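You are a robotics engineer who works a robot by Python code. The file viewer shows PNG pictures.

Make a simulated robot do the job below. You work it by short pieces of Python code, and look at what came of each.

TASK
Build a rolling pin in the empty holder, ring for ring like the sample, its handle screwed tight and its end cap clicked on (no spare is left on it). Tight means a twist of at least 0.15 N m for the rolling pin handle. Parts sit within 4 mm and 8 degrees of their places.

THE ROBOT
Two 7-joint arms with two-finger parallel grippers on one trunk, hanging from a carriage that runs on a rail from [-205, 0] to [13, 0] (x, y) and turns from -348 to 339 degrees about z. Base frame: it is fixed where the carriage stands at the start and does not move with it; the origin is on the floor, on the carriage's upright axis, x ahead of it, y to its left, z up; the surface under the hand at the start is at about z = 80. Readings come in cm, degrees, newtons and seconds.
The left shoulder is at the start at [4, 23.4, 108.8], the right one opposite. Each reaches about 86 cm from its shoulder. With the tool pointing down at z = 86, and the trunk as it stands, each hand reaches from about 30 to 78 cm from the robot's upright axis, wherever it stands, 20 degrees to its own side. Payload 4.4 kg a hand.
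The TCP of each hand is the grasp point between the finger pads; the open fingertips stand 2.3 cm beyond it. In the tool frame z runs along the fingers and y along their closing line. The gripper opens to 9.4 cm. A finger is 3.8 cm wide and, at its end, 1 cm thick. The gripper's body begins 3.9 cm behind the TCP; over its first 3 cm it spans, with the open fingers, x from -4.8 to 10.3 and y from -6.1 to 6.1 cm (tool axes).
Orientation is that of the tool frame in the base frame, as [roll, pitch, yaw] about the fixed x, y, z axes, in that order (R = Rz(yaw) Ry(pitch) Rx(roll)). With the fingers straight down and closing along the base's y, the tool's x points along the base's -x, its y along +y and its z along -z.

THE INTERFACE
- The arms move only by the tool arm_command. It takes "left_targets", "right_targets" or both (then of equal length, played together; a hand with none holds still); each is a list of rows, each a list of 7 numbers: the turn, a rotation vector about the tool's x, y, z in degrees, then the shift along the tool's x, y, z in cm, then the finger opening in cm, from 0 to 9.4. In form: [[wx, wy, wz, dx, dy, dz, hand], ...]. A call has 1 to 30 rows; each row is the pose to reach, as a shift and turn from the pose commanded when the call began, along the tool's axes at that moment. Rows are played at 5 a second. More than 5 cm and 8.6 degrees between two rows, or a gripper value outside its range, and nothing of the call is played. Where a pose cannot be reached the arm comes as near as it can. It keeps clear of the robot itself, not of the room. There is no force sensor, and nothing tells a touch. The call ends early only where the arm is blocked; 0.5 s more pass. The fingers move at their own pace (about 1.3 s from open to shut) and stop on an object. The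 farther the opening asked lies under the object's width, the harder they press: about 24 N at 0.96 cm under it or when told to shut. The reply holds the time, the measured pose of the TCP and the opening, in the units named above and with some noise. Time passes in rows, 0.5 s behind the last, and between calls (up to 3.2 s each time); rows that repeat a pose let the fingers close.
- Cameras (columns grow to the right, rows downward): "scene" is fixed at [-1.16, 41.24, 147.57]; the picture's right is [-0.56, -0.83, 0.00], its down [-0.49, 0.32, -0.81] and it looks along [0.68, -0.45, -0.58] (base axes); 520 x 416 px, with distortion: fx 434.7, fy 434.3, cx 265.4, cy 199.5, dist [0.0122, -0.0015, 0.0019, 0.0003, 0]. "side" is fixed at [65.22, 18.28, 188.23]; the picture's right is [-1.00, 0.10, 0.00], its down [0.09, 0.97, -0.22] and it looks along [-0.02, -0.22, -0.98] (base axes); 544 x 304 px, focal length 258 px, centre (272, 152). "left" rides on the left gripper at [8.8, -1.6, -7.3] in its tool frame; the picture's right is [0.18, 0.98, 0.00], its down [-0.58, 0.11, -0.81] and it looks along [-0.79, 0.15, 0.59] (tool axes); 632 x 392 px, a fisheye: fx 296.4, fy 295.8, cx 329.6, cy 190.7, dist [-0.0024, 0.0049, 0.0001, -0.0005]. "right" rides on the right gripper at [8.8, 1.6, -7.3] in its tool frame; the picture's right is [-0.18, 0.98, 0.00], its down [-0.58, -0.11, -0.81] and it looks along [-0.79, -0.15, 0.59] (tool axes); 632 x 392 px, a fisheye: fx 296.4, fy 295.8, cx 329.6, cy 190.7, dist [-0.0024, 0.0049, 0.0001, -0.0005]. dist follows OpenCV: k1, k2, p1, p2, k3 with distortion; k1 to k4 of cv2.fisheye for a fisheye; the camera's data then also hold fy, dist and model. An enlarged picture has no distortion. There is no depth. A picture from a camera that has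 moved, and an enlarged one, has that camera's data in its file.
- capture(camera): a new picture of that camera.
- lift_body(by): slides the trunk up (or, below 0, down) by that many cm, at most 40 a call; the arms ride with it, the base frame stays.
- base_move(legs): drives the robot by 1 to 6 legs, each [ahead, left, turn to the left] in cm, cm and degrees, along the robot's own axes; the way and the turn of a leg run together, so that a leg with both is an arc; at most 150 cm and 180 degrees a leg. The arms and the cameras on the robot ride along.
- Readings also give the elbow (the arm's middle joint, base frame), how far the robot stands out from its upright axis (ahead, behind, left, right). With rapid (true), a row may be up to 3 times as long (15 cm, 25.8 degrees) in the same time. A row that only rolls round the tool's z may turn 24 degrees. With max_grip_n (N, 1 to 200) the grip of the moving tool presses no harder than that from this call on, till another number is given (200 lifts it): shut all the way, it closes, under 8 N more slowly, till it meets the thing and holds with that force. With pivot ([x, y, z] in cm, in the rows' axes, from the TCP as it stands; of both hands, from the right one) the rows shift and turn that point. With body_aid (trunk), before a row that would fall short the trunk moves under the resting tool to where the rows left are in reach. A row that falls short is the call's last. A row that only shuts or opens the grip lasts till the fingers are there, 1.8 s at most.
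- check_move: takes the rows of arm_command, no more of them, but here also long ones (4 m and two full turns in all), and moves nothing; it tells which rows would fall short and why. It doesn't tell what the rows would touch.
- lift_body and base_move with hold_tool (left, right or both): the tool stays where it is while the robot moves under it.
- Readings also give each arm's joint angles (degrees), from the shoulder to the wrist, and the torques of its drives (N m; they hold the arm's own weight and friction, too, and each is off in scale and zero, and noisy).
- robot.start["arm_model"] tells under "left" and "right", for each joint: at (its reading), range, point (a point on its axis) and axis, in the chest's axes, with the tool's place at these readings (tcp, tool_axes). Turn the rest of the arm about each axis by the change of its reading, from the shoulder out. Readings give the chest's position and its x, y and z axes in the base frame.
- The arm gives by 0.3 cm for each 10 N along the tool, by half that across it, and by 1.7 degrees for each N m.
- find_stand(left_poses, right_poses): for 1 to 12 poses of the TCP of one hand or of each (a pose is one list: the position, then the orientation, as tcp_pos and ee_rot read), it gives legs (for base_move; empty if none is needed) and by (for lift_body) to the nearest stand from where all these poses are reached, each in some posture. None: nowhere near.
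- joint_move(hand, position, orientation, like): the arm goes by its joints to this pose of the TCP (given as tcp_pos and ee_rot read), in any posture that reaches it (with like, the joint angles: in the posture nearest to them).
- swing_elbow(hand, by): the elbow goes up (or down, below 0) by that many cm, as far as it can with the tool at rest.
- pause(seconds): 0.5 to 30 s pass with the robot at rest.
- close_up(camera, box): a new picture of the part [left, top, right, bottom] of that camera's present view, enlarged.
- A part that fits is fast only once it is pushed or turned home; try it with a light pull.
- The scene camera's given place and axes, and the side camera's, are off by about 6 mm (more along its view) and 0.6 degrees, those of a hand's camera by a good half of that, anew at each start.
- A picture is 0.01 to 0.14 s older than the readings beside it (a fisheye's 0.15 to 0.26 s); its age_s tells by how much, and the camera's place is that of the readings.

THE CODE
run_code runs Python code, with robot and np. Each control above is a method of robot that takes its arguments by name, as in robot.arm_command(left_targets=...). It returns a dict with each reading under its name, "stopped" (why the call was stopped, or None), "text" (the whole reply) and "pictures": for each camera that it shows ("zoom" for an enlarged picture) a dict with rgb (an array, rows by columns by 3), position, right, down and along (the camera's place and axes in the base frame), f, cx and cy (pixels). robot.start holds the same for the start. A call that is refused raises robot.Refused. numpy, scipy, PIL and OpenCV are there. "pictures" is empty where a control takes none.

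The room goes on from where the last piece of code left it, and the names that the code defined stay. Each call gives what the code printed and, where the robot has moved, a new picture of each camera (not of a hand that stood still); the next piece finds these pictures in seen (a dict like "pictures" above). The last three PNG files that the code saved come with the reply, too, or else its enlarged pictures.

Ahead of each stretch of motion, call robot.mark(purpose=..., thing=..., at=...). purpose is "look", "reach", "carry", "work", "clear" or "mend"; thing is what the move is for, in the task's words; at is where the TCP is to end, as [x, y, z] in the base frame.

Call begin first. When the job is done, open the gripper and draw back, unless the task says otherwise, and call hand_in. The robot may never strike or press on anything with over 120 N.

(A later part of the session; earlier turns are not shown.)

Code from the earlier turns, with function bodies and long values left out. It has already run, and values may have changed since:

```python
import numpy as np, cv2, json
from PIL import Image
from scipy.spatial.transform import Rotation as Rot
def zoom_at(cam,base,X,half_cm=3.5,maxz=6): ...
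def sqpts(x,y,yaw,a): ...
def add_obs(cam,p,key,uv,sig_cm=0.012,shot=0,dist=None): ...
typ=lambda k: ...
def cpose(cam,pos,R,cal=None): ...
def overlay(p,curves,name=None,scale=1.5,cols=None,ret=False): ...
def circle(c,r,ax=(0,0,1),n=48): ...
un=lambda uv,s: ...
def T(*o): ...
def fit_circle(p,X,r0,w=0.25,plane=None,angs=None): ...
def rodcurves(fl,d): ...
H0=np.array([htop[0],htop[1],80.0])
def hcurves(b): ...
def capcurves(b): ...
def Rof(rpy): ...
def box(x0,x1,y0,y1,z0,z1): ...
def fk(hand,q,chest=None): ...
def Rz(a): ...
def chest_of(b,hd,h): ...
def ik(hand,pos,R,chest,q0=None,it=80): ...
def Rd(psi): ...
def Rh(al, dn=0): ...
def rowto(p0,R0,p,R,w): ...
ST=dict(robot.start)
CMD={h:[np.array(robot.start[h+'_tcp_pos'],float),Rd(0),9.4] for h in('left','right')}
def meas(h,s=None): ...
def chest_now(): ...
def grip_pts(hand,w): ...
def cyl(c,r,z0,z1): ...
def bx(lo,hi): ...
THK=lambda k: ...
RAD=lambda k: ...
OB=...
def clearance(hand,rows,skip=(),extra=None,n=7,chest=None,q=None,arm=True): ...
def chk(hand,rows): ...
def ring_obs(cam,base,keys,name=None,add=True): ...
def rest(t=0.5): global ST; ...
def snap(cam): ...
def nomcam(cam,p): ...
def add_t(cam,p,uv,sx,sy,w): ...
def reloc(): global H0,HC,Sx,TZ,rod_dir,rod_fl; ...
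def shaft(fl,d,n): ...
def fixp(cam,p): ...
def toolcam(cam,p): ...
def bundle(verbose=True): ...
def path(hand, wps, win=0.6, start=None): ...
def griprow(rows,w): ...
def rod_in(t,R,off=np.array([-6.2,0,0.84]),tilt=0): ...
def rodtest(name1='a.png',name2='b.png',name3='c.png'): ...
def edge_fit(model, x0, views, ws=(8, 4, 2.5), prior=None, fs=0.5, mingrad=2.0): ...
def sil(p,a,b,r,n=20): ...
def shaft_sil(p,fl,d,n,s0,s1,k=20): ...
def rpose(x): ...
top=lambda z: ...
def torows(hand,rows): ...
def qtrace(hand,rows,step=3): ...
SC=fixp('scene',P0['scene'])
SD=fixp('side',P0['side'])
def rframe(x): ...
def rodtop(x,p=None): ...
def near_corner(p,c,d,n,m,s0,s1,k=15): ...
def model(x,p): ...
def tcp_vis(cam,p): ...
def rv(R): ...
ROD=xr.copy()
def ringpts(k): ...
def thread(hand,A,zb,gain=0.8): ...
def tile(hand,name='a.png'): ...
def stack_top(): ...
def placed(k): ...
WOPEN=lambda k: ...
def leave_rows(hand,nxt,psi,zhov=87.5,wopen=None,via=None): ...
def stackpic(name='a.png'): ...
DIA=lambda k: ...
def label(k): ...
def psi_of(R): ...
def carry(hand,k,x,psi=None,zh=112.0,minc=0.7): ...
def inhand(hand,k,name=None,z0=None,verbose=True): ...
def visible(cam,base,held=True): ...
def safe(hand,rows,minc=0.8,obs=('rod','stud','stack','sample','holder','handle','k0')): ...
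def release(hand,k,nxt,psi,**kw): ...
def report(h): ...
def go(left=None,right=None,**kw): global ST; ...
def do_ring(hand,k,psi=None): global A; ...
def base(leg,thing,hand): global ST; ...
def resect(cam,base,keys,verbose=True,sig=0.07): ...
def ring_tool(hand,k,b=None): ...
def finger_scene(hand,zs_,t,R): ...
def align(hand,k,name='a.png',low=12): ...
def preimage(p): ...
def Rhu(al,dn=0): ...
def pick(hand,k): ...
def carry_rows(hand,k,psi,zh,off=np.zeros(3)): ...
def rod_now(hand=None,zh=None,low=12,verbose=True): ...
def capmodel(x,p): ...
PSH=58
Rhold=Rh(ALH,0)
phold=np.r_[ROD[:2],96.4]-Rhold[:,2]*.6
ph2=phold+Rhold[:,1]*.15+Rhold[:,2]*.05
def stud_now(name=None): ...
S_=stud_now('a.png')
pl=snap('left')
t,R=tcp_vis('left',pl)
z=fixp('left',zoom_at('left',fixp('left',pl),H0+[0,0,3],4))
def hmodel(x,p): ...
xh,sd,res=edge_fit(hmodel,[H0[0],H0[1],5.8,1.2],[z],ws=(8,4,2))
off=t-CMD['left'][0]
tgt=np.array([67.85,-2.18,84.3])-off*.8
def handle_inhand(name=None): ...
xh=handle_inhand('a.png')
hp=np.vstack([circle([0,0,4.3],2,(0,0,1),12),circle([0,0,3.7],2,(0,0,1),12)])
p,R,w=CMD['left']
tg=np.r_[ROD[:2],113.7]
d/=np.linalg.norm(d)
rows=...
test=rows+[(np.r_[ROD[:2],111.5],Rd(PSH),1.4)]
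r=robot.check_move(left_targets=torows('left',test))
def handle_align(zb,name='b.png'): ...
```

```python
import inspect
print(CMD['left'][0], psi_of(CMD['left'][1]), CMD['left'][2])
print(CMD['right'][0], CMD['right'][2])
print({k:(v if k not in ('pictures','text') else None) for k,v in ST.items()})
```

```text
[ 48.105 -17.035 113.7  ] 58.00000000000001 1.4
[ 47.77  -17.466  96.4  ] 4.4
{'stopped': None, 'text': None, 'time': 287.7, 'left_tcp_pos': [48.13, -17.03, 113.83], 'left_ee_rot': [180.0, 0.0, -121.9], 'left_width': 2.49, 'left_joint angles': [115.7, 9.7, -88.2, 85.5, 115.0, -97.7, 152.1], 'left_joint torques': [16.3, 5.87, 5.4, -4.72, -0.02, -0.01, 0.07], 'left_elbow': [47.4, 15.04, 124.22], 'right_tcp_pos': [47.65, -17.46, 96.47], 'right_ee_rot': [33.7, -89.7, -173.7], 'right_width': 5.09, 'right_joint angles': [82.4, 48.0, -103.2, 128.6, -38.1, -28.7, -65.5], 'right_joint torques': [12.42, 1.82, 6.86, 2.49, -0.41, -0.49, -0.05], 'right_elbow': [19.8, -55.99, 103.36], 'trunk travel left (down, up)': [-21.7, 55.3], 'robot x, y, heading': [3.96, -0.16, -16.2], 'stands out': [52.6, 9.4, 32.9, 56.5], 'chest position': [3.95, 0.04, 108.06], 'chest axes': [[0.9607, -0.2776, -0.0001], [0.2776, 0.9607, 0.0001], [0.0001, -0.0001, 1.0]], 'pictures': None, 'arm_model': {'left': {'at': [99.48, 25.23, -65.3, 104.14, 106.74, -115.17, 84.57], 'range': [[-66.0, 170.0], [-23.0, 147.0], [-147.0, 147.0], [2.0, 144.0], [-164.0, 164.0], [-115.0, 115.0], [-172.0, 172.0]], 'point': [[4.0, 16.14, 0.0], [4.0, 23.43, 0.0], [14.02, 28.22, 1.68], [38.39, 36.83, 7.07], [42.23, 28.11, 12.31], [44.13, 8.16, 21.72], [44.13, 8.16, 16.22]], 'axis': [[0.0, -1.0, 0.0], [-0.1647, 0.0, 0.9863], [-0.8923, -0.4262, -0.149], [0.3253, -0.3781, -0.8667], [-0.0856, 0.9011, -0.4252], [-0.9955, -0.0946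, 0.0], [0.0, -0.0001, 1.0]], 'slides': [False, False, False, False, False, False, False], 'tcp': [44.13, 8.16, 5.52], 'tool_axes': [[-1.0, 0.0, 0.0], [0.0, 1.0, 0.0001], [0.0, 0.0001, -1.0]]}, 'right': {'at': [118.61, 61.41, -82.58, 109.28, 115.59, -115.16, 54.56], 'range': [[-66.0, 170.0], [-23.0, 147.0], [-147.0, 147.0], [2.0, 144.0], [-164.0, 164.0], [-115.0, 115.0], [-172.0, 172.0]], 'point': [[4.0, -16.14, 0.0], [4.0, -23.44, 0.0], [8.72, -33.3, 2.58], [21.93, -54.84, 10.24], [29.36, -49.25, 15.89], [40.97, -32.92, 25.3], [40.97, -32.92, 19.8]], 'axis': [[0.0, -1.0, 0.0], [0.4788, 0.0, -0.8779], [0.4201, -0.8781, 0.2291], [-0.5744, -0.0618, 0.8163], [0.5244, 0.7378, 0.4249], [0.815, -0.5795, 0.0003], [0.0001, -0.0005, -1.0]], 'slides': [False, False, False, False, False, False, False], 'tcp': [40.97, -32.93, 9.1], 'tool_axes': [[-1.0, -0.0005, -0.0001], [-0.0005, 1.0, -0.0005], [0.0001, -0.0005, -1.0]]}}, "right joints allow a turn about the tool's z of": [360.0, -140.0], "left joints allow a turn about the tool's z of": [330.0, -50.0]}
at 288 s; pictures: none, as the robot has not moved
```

```python
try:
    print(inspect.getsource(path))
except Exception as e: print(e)
r=tile('left','a.png')
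print(handle_align(109.43,'b.png'))
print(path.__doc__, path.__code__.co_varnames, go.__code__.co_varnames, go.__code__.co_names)
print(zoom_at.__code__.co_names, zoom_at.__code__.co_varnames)
```

```text
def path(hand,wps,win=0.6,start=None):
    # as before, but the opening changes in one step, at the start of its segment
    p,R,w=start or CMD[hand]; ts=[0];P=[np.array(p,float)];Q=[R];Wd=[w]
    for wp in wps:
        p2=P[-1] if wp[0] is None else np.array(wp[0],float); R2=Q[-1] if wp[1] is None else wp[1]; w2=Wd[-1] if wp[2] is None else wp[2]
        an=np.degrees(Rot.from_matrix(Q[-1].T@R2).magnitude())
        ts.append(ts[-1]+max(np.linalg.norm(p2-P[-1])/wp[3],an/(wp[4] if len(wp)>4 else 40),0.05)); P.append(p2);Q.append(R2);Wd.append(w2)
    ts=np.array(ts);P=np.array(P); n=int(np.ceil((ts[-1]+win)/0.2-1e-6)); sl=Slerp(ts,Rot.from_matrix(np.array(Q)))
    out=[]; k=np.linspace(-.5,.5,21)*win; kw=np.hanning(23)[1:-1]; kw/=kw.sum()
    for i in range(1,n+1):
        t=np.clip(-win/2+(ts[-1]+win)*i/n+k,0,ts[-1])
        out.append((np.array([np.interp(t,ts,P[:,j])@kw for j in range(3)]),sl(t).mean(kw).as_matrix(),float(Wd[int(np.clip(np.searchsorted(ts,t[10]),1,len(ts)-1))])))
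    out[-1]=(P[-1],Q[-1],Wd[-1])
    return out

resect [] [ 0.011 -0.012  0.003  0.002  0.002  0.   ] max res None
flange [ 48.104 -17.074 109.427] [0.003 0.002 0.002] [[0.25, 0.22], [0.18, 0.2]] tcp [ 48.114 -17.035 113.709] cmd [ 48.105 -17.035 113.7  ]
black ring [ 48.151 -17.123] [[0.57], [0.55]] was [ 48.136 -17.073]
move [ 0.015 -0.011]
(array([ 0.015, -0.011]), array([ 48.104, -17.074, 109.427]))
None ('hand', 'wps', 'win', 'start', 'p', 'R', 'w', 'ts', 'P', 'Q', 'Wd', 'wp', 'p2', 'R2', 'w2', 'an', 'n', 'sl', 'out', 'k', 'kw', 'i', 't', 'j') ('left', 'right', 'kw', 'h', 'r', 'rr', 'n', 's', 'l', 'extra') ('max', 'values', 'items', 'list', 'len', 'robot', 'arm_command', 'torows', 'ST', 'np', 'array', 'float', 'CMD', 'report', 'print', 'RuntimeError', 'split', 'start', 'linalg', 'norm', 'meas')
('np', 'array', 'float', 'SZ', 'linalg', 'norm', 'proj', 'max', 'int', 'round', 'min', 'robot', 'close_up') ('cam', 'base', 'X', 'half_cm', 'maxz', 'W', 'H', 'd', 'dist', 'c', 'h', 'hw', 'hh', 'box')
at 288 s; pictures: a.png, b.png
```

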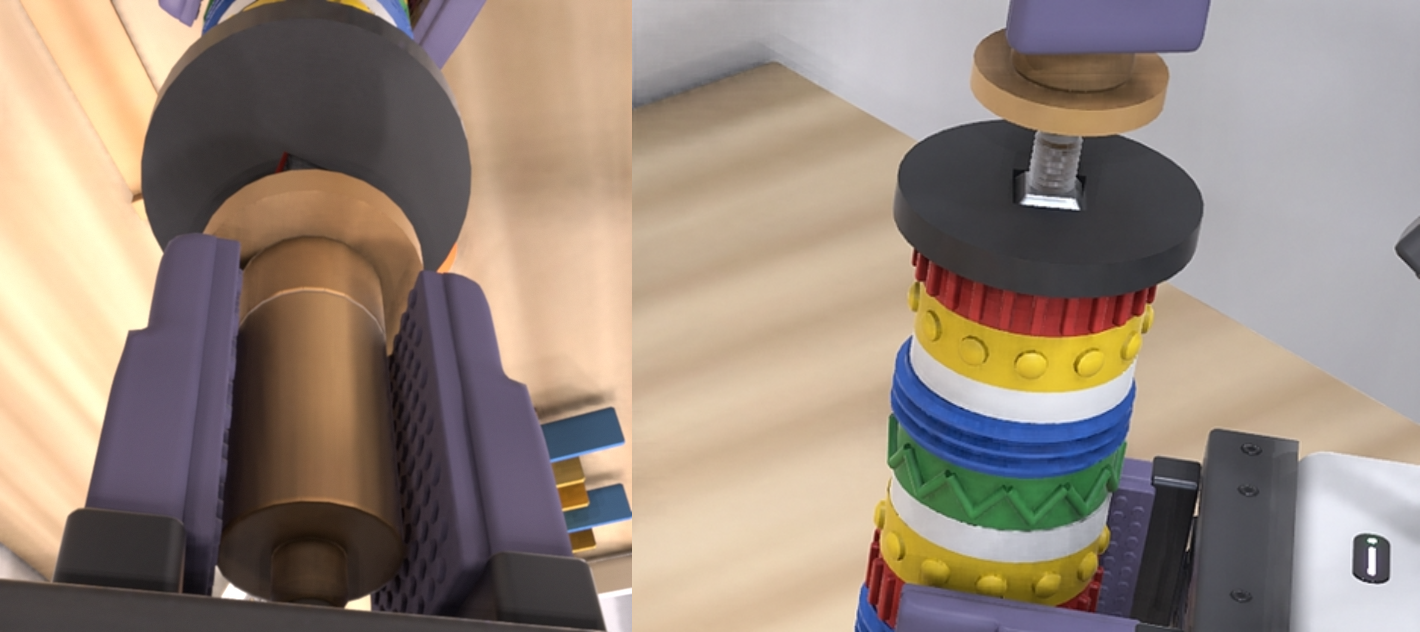

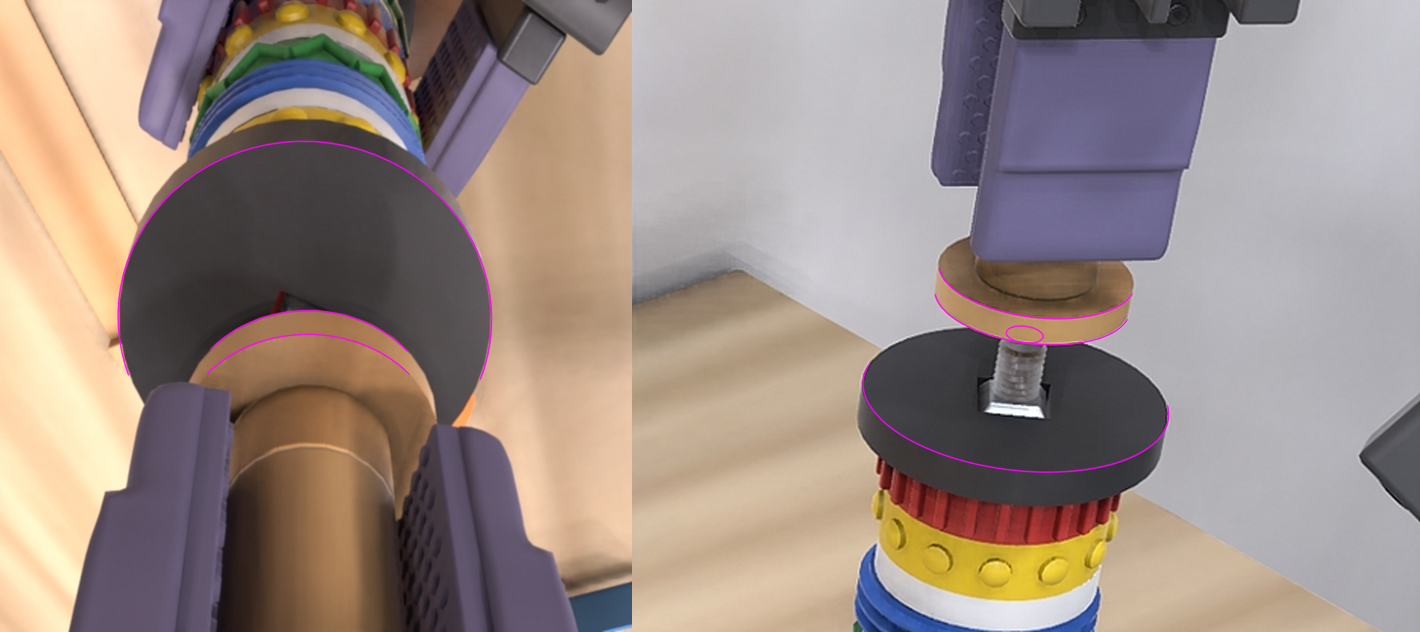

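```python
def torq(n=1):
    return np.array(ST['left_joint torques']), np.array(ST['right_joint torques'])
HX=np.array([48.115,-17.045])
robot.mark(purpose="carry",thing="rolling pin handle",at=[48.1,-17.0,112.2])
rows=path('left',[((*HX,112.2),None,None,2.0)],win=0.4)
print(len(rows)); go(left=rows)
rest()
print(ST['left_joint torques'],ST['right_joint torques'])
tile('left','a.png')
print(handle_align(107.93,'b.png'))
```

```text
6
left t 289.3 tcp [ 48.15 -17.06 112.16] err [ 0.03 -0.01 -0.04] [0.  0.  0.1] w 2.5 q [115  10 -90  87 114 -96 153] tq [16.58, 4.64, 5.44, -3.33, -0.05, -0.18, 0.19]
[17.14, 4.9, 6.01, -3.65, 0.06, -0.11, 0.16] [13.02, 1.99, 6.43, 1.82, -0.39, -0.53, -0.04]
resect [] [-0.101  0.009 -0.009 -0.002 -0.012 -0.001] max res None
flange [ 48.058 -17.029 107.814] [0.002 0.002 0.003] [[0.51, 0.3], [0.23, 0.26]] tcp [ 48.058 -17.025 112.19 ] cmd [ 48.115 -17.045 112.2  ]
black ring [ 48.089 -17.091] [[0.81], [0.17]] was [ 48.136 -17.073]
move [-0.001 -0.024]
(array([-0.001, -0.024]), array([ 48.058, -17.029, 107.814]))
at 290 s; pictures: scene, left, side, a.png, b.png
```

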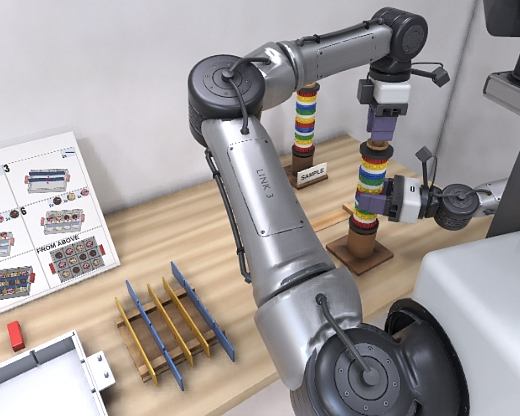

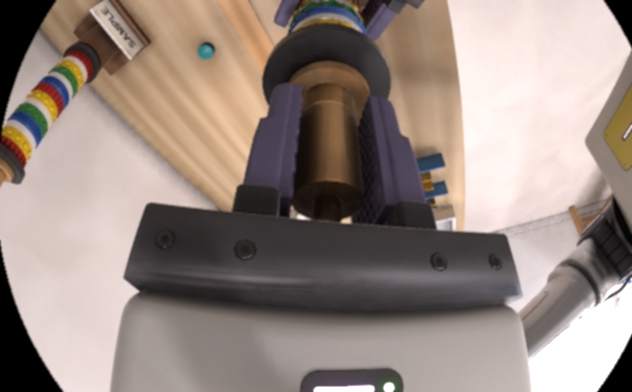

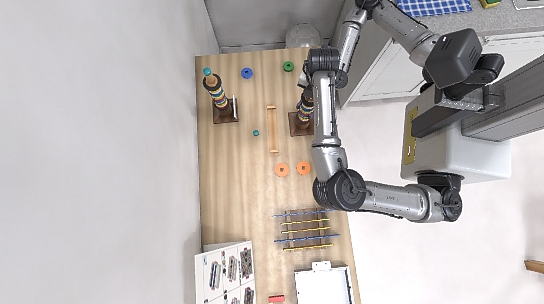

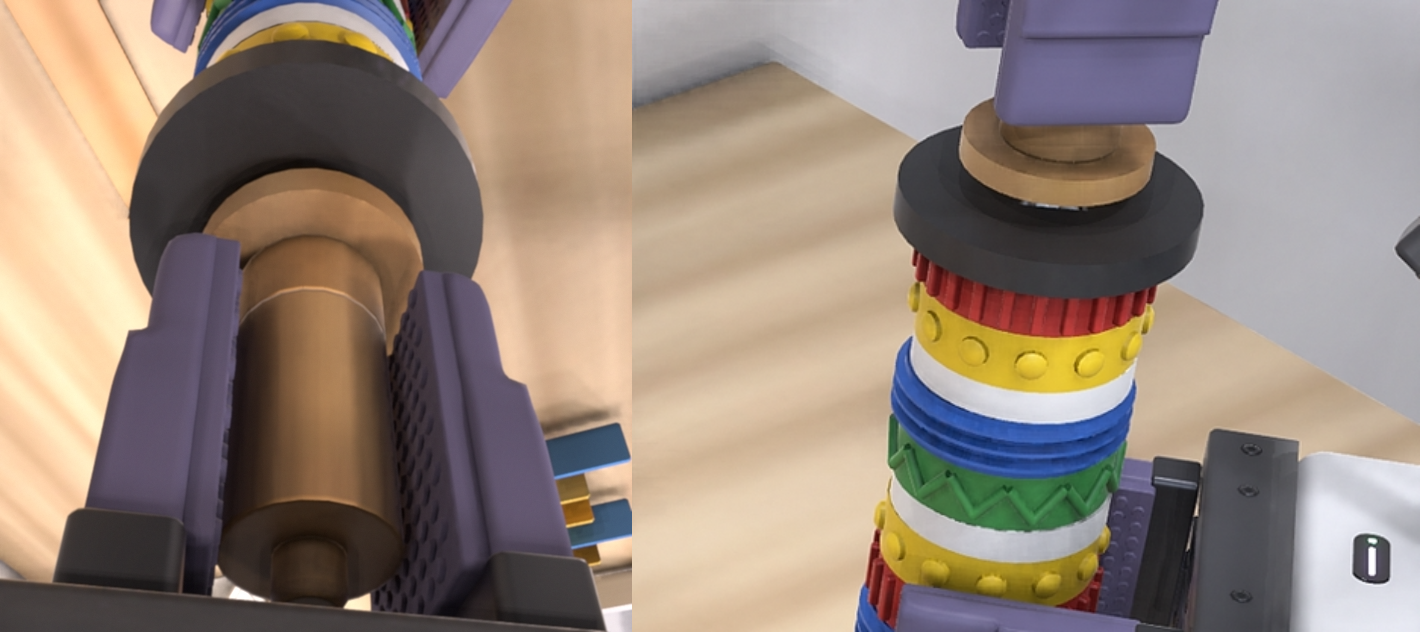

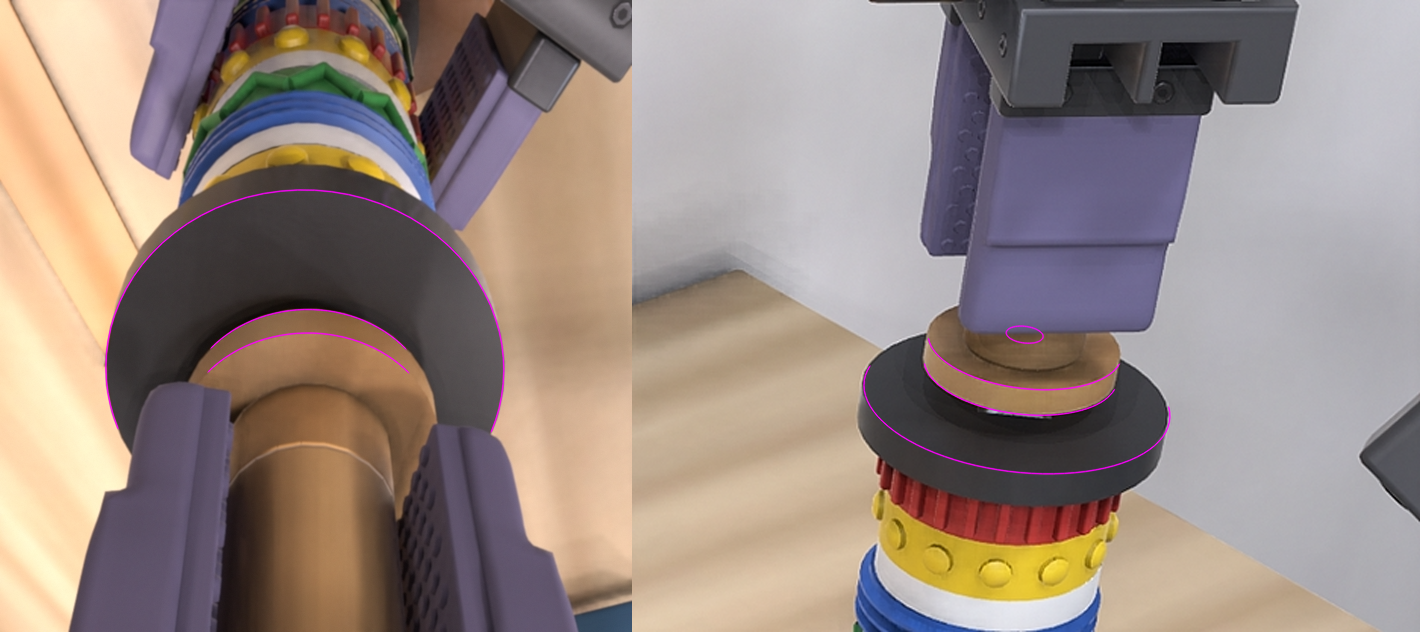

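```python
HX=np.array([48.115,-17.06])
robot.mark(purpose="carry",thing="rolling pin handle",at=[48.1,-17.1,111.6])
rows=path('left',[((*HX,111.6),None,None,1.2)],win=0.3)
print(len(rows)); go(left=rows)
rest()
print(ST['left_joint torques'],ST['right_joint torques'])
tile('left','a.png')
print(handle_align(107.35,'b.png'))
```

```text
5
left t 291.3 tcp [ 48.17 -17.07 111.93] err [ 0.05 -0.01  0.33] [-0.08  0.05  0.1 ] w 2.49 q [115  10 -90  88 114 -95 153] tq [14.45, 3.63, 3.52, -3.06, -0.12, -0.01, 0.33]
[13.93, 3.72, 3.36, -2.72, -0.19, -0.16, 0.21] [12.82, 2.49, 6.97, 1.6, -0.32, -0.62, 0.01]
resect [] [-0.052 -0.206  0.037  0.014 -0.008 -0.001] max res None
flange [ 48.126 -16.913 107.288] [0.003 0.003 0.004] [[1.12, 2.0], [0.33, 0.65]] tcp [ 48.086 -17.034 111.726] cmd [ 48.115 -17.06  111.6  ]
black ring [ 48.132 -17.081] [[0.13], [2.24]] was [ 48.136 -17.073]
move [-0.026 -0.13 ]
(array([-0.026, -0.13 ]), array([ 48.126, -16.913, 107.288]))
at 292 s; pictures: scene, side, a.png, b.png
```

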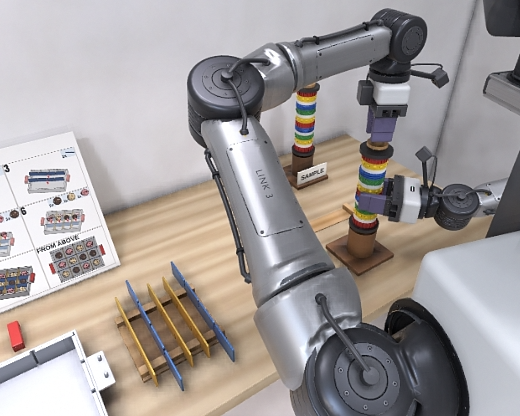

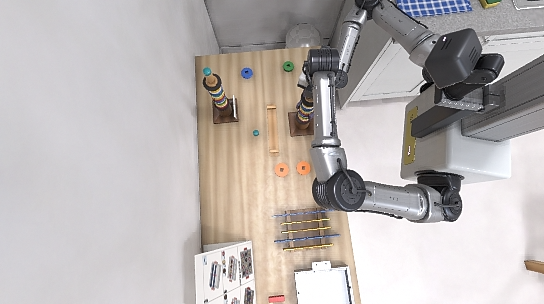

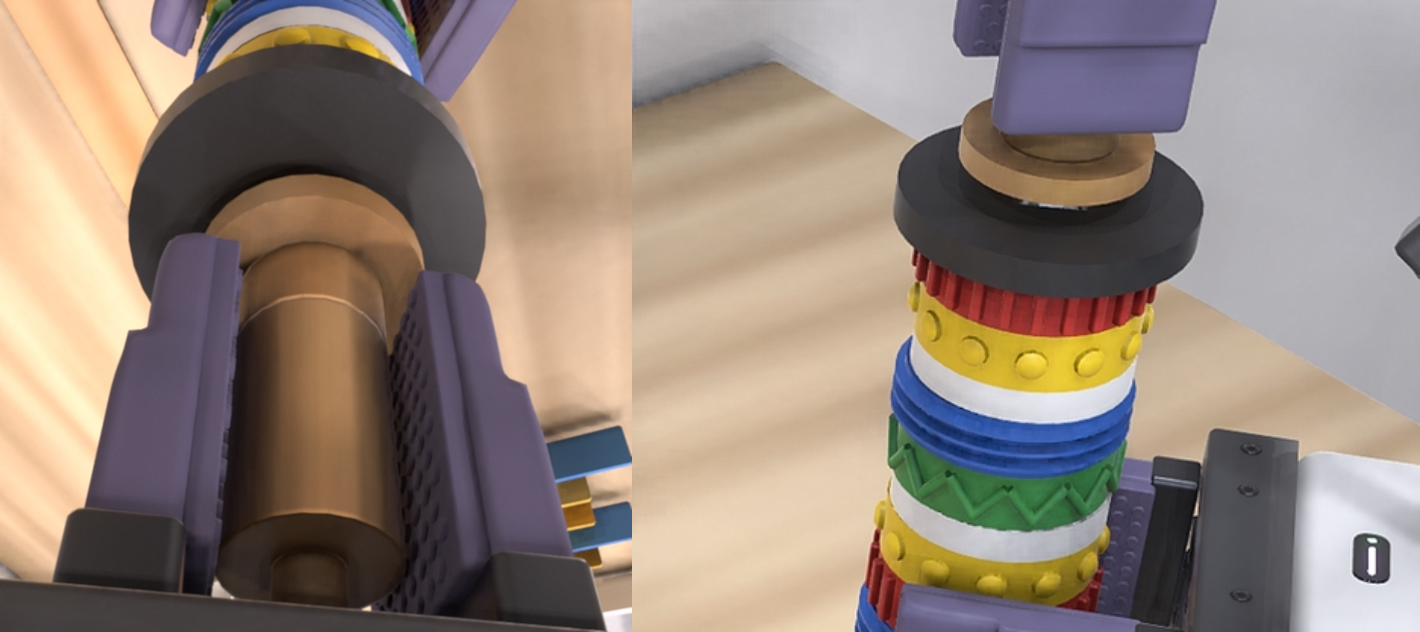

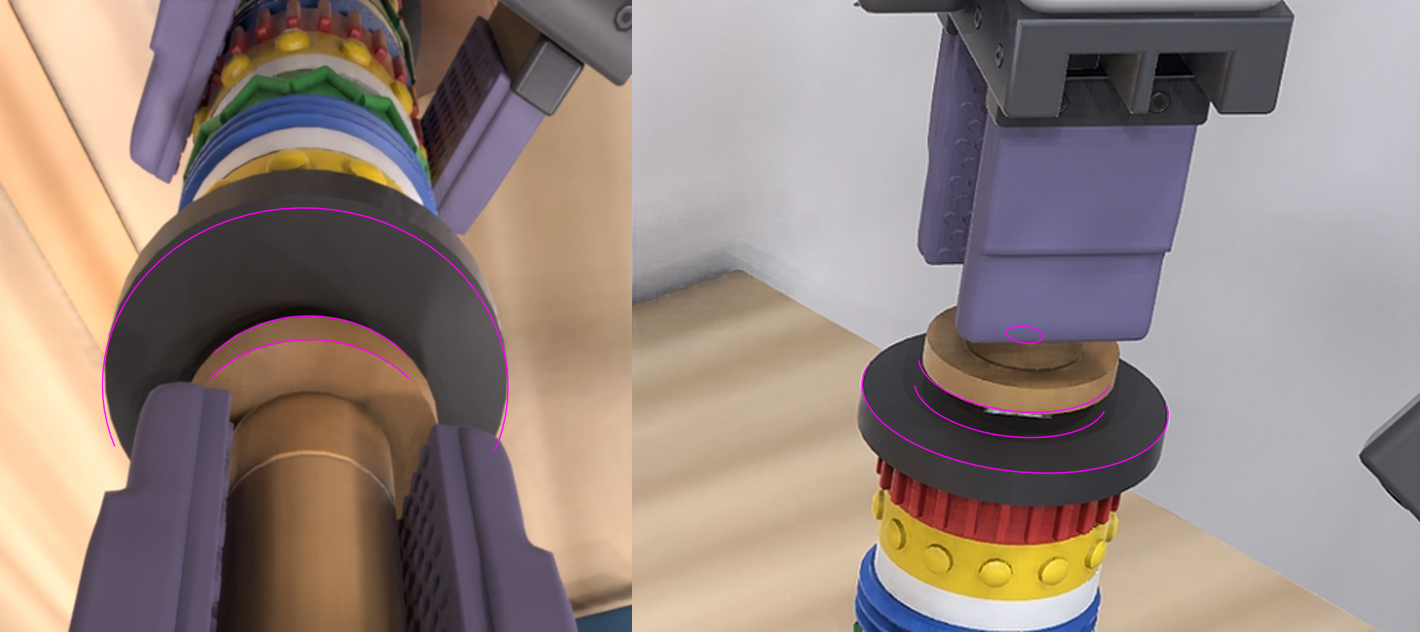

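```python
def screw_rows(deg,dz=0.0,step=20.0,w=None):
    p,R,w0=CMD['left']; w=w0 if w is None else w
    n=max(2,int(np.ceil(abs(deg)/step))+1)
    # trapezoid: half steps at both ends
    inc=np.ones(n); inc[0]=inc[-1]=0.5; s=np.cumsum(inc)/inc.sum()
    return [(np.array(p)+np.array([0,0,dz*k]), R@Rot.from_rotvec([0,0,np.radians(deg*k)]).as_matrix(), w) for k in s]
def flange_z(name='b.png',z0=107.6):
    return handle_align(z0,name)
robot.mark(purpose="work",thing="rolling pin handle",at=[48.1,-17.1,111.6])
rows=screw_rows(160)
print(np.round(torows('left',rows),2))
print(psi_of(rows[-1][1]))
go(left=rows,max_grip_n=200)
print(ST['left_joint torques'],ST['right_joint torques'])
tile('left','a.png')
```

```text
[[  0.    0.   10.    0.    0.    0.    1.4]
 [  0.    0.   30.    0.    0.    0.    1.4]
 [  0.    0.   50.    0.    0.    0.    1.4]
 [  0.    0.   70.    0.    0.    0.    1.4]
 [  0.    0.   90.    0.    0.    0.    1.4]
 [  0.    0.  110.    0.    0.    0.    1.4]
 [  0.    0.  130.    0.    0.    0.    1.4]
 [  0.    0.  150.    0.    0.    0.    1.4]
 [  0.    0.  160.    0.    0.    0.    1.4]]
-101.99999999999999
left t 293.9 tcp [ 48.2  -16.94 111.93] err [0.09 0.12 0.33] [-0.13  0.34 -0.  ] w 2.43 q [ 110   10  -83   87  110 -101   -6] tq [14.66, 4.19, 4.89, -2.3, -0.19, -0.35, 0.1]
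[14.66, 4.19, 4.89, -2.3, -0.19, -0.35, 0.1] [12.41, 2.3, 6.88, 1.67, -0.32, -0.68, -0.06]
at 294 s; pictures: scene, right, left, side, a.png
```

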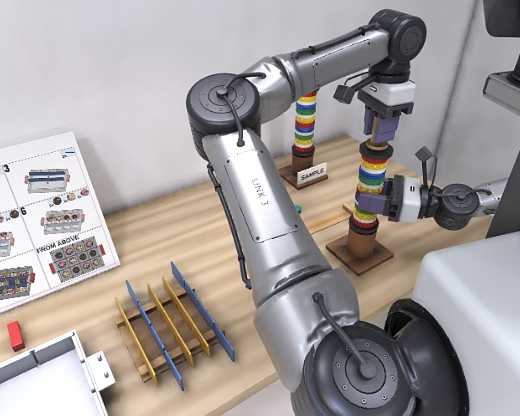

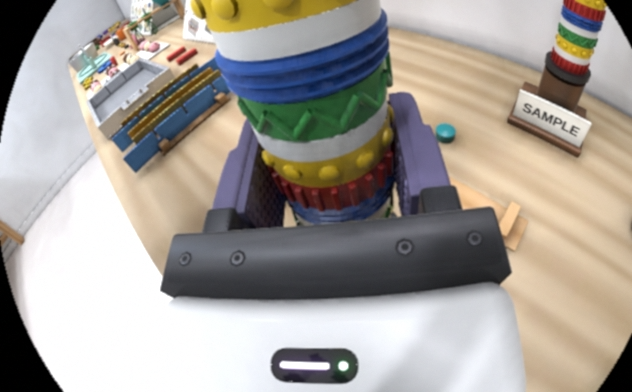

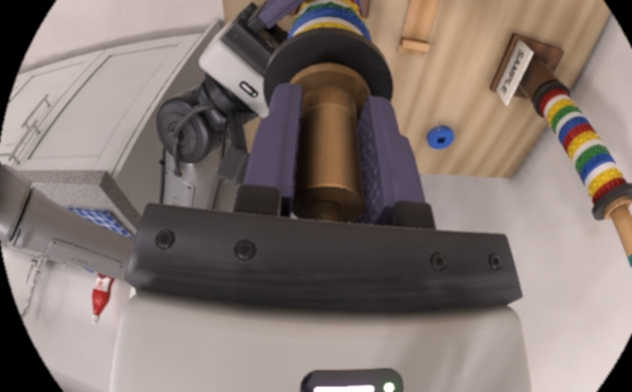

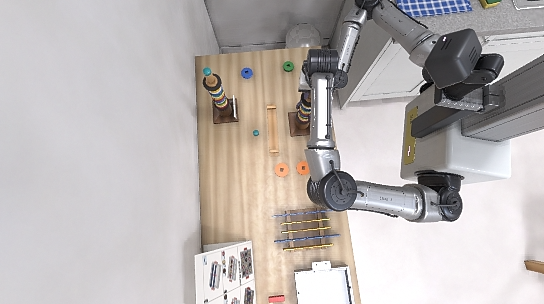

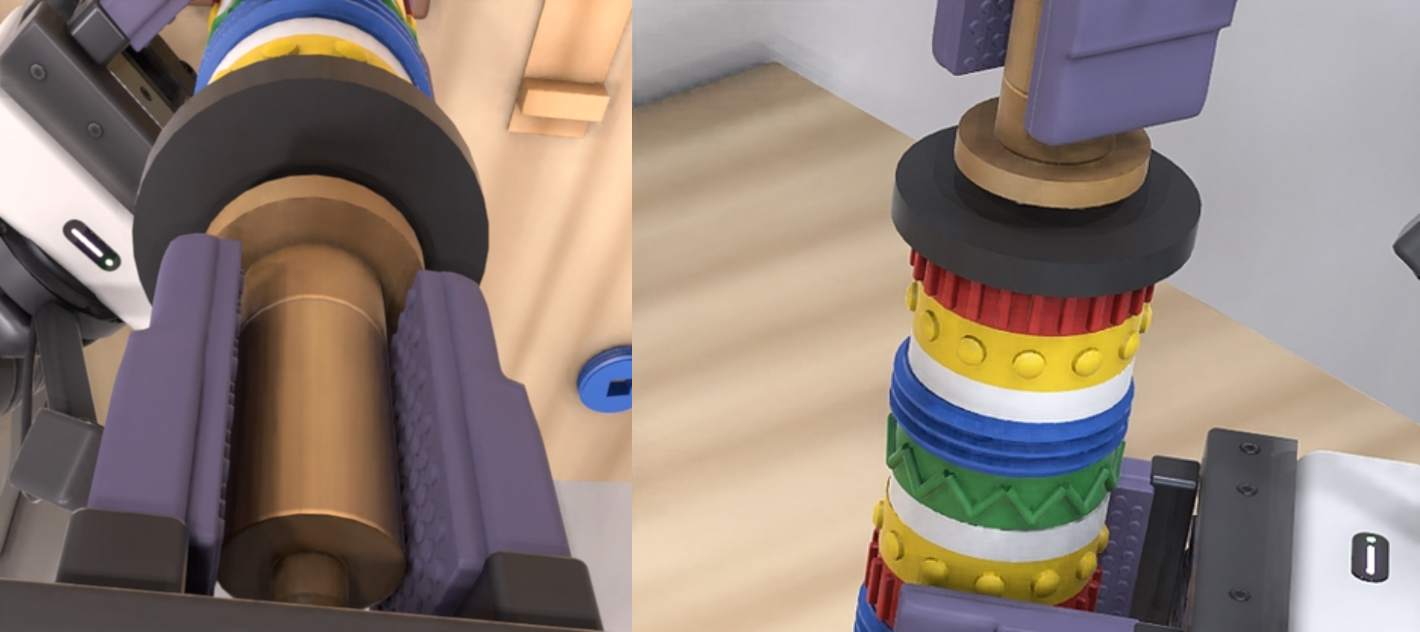

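```python
def gap(z0,name='b.png',n=2):
    out=[]
    for i in range(n):
        a=fixp('scene',zoom_at('scene',SC,np.r_[ROD[:2],107.5],2.5))
        def arc(c,r,lim,k=40):
            az=np.arctan2(*(a['position']-c)[1::-1]); an=az+np.radians(np.linspace(-lim,lim,k)); return c+r*np.c_[np.cos(an),np.sin(an),0*an]
        m2=lambda x,p:[arc(np.array([x[0],x[1],107.07]),3.19,110,60)]
        x2,sd,res=edge_fit(m2,S_[3:5],[a],ws=(8,4,2))
        vd=(np.r_[x2,0]-a['position'])[:2]; vd/=np.linalg.norm(vd); lat=np.array([-vd[1],vd[0]])
        def m1(x,p):
            c=np.r_[x2+np.array([-0.03,0.04])+lat*x[1],x[0]]
            return [arc(c,2,80),arc(c+[0,0,.6],2,80)]
        x,sd,res1=edge_fit(m1,np.array([z0,0.]),[a],ws=(6,4,2))
        out.append([x[0],x[1],*x2])
    print('flange z, lat, ring xy',np.round(np.mean(out,0),3),res1,res)
    Image.fromarray(overlay(a,m1(x,a)+m2(x2,a),scale=2,ret=True)).save(name)
    return np.mean(out,0)
gap(107.75)
```

```text
flange z, lat, ring xy [107.738   0.049  48.208 -17.074] [[0.08, 0.09]] [[0.17]]
at 294 s; pictures: b.png
```

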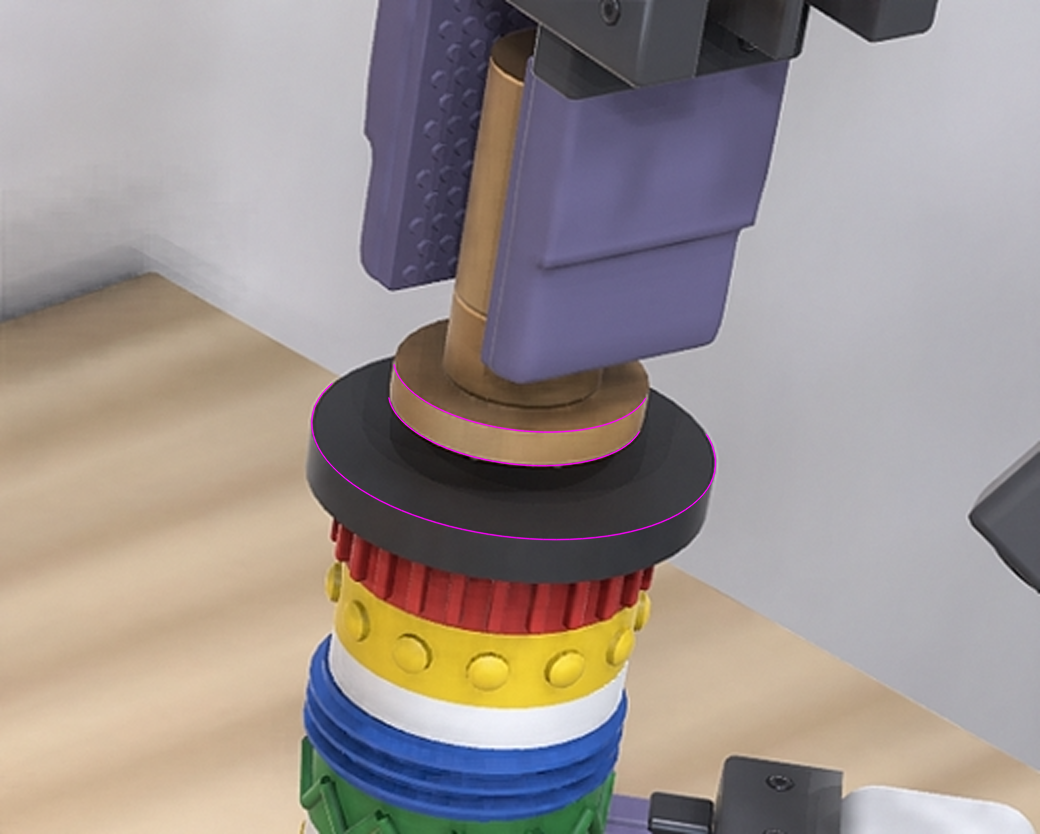

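```python
print(ST["left joints allow a turn about the tool's z of"], ST['left_joint angles'])
rows=screw_rows(160)
go(left=rows)
print(ST['left_joint torques'],ST['right_joint torques'],ST["left joints allow a turn about the tool's z of"])
tile('left','a.png')
gap(107.6)
```

```text
[170.0, -210.0] [109.6, 9.9, -83.0, 87.3, 109.5, -100.7, -5.5]
left t 296.2 tcp [ 48.23 -16.97 111.73] err [0.11 0.09 0.13] [-0.1  -0.01  0.1 ] w 2.43 q [ 106    9  -78   88  106 -104 -164] tq [15.24, 3.86, 5.3, -1.11, -0.11, -0.02, 0.2]
[15.24, 3.86, 5.3, -1.11, -0.11, -0.02, 0.2] [12.48, 1.87, 6.84, 2.72, -0.56, -0.46, 0.01] [10.0, -360.0]
flange z, lat, ring xy [107.68    0.015  48.169 -17.088] [[0.08, 0.06]] [[0.14]]
at 296 s; pictures: scene, right, left, side, a.png, b.png
```

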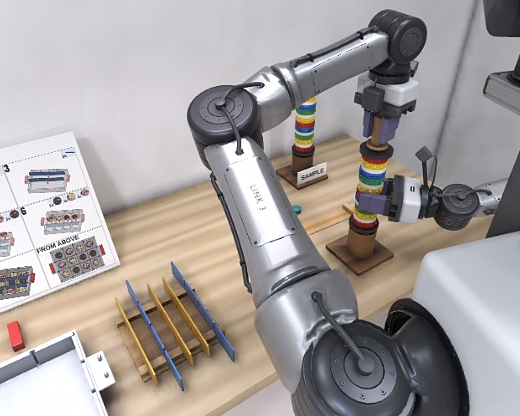

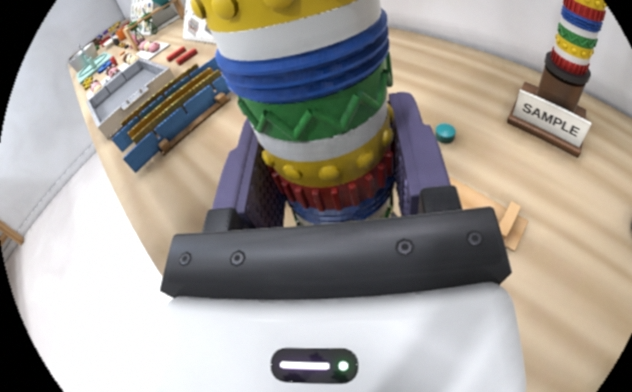

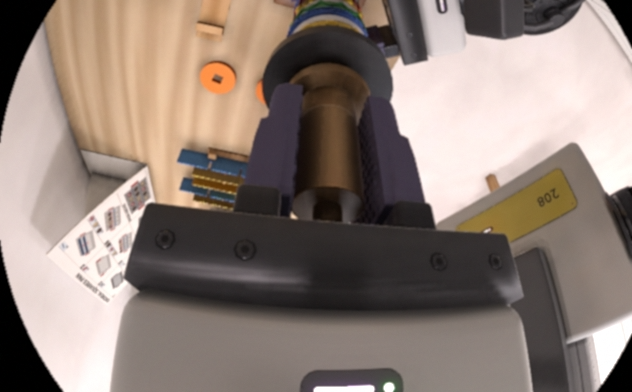

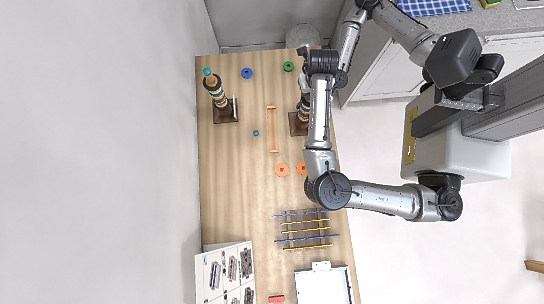

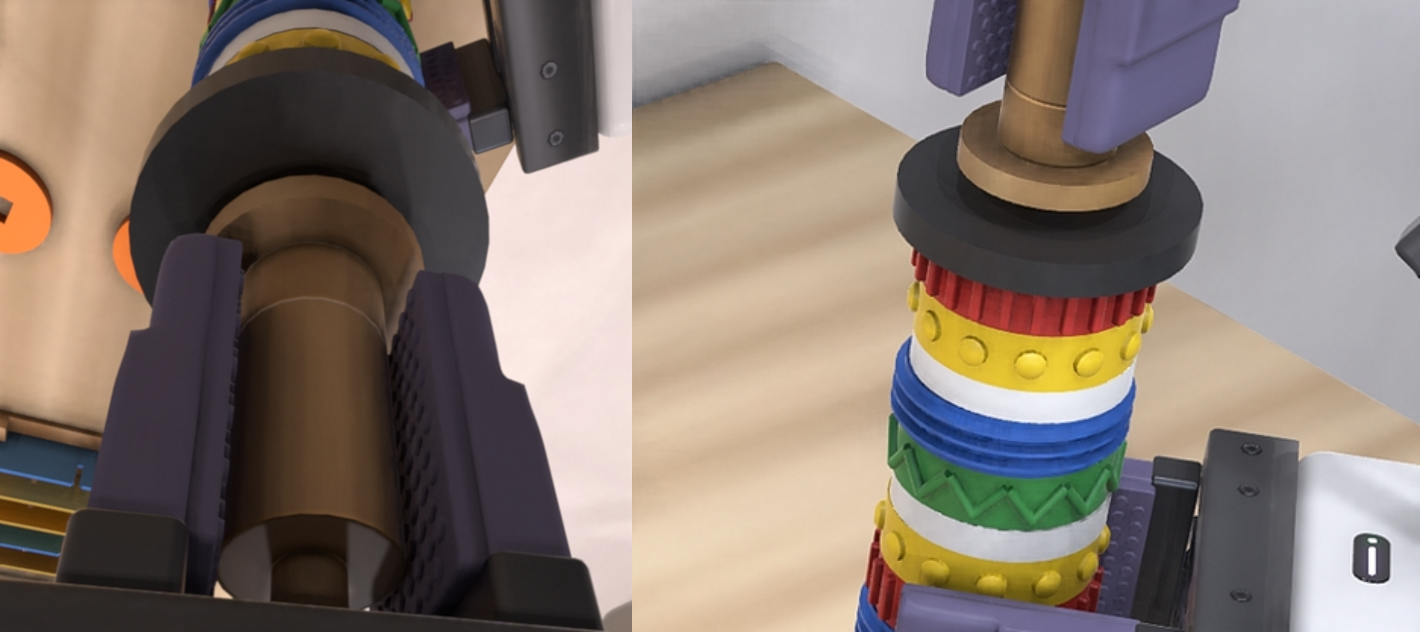

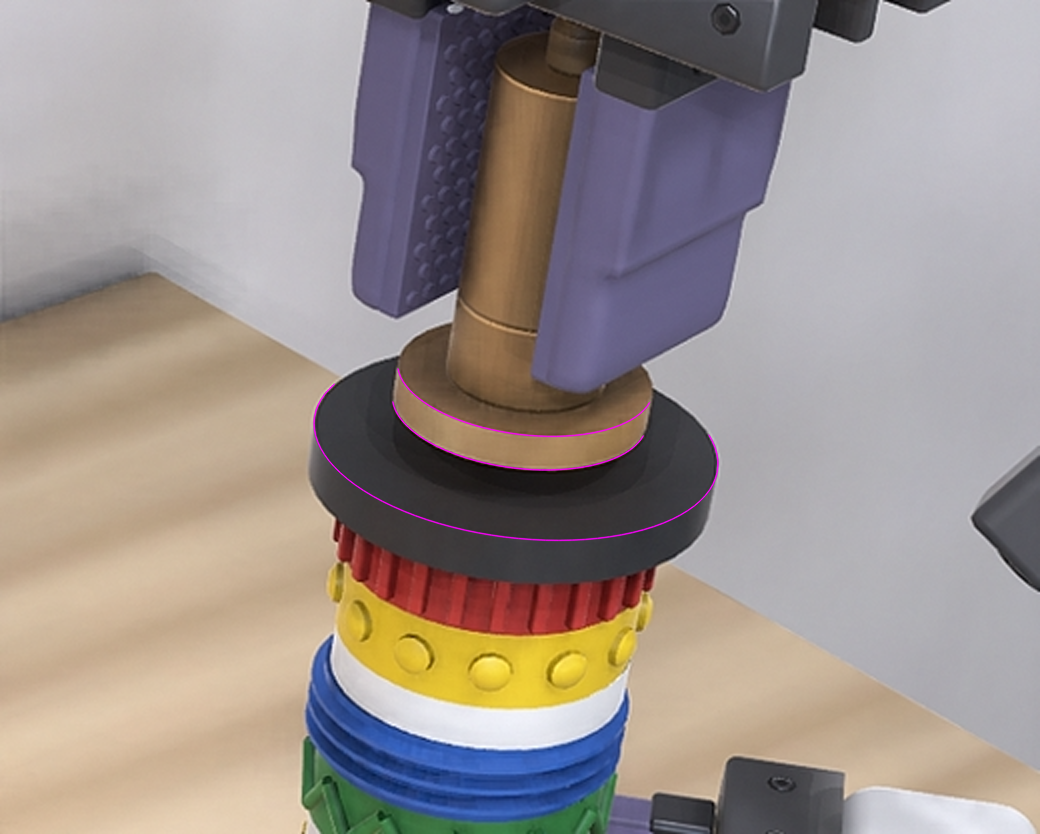

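```python
def wind_back(deg=320,wopen=3.6):
    p,R,w=CMD['left']
    rows=[(np.array(p),R,wopen)]+screw_rows(-deg,step=23.5,w=wopen)
    rows.append((rows[-1][0],rows[-1][1],1.4))
    return rows
robot.mark(purpose="work",thing="rolling pin handle",at=[48.1,-17.1,111.5])
rows=wind_back()
print(np.round(np.array(torows('left',rows))[:,[2,5,6]].T,1))
go(left=rows)
print(ST['left_joint torques'])
rows=screw_rows(320,dz=-0.12,step=23.5)
try:
    go(left=rows)
except robot.Refused as e:
    print('refused',e); go(left=screw_rows(320,step=23.5))
print(ST['left_joint torques'],ST['right_joint torques'],ST["left joints allow a turn about the tool's z of"])
tile('left','a.png')
gap(107.57)
```

```text
[[   0.   -11.4  -34.3  -57.1  -80.  -102.9 -125.7 -148.6 -171.4 -194.3 -217.1 -240.  -262.9 -285.7 -308.6 -320.  -320. ]
 [   0.     0.     0.     0.     0.     0.     0.     0.     0.     0.     0.     0.     0.     0.     0.     0.     0. ]
 [   3.6    3.6    3.6    3.6    3.6    3.6    3.6    3.6    3.6    3.6    3.6    3.6    3.6    3.6    3.6    3.6    1.4]]
left t 301.1 tcp [ 48.1  -17.07 111.64] err [-0.02 -0.01  0.04] [0.05 0.08 0.1 ] w 2.44 q [ 136    5 -119   88  138  -76  138] tq [14.26, 7.15, 3.39, -7.51, -0.03, -0.09, 0.21]
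[14.26, 7.15, 3.39, -7.51, -0.03, -0.09, 0.21]
left t 304.6 tcp [ 48.05 -16.93 111.56] err [-0.07  0.13  0.08] [-0.01  0.1  -0.2 ] w 2.43 q [ 106   10  -78   88  106 -104 -164] tq [16.33, 3.79, 6.31, -2.11, -0.16, 0.01, 0.07]
[16.33, 3.79, 6.31, -2.11, -0.16, 0.01, 0.07] [12.36, 1.89, 6.67, 1.63, -0.46, -0.45, -0.03] [10.0, -360.0]
flange z, lat, ring xy [107.56   -0.013  48.159 -17.061] [[0.12, 0.1]] [[0.15]]
at 305 s; pictures: scene, right, side, a.png, b.png
```

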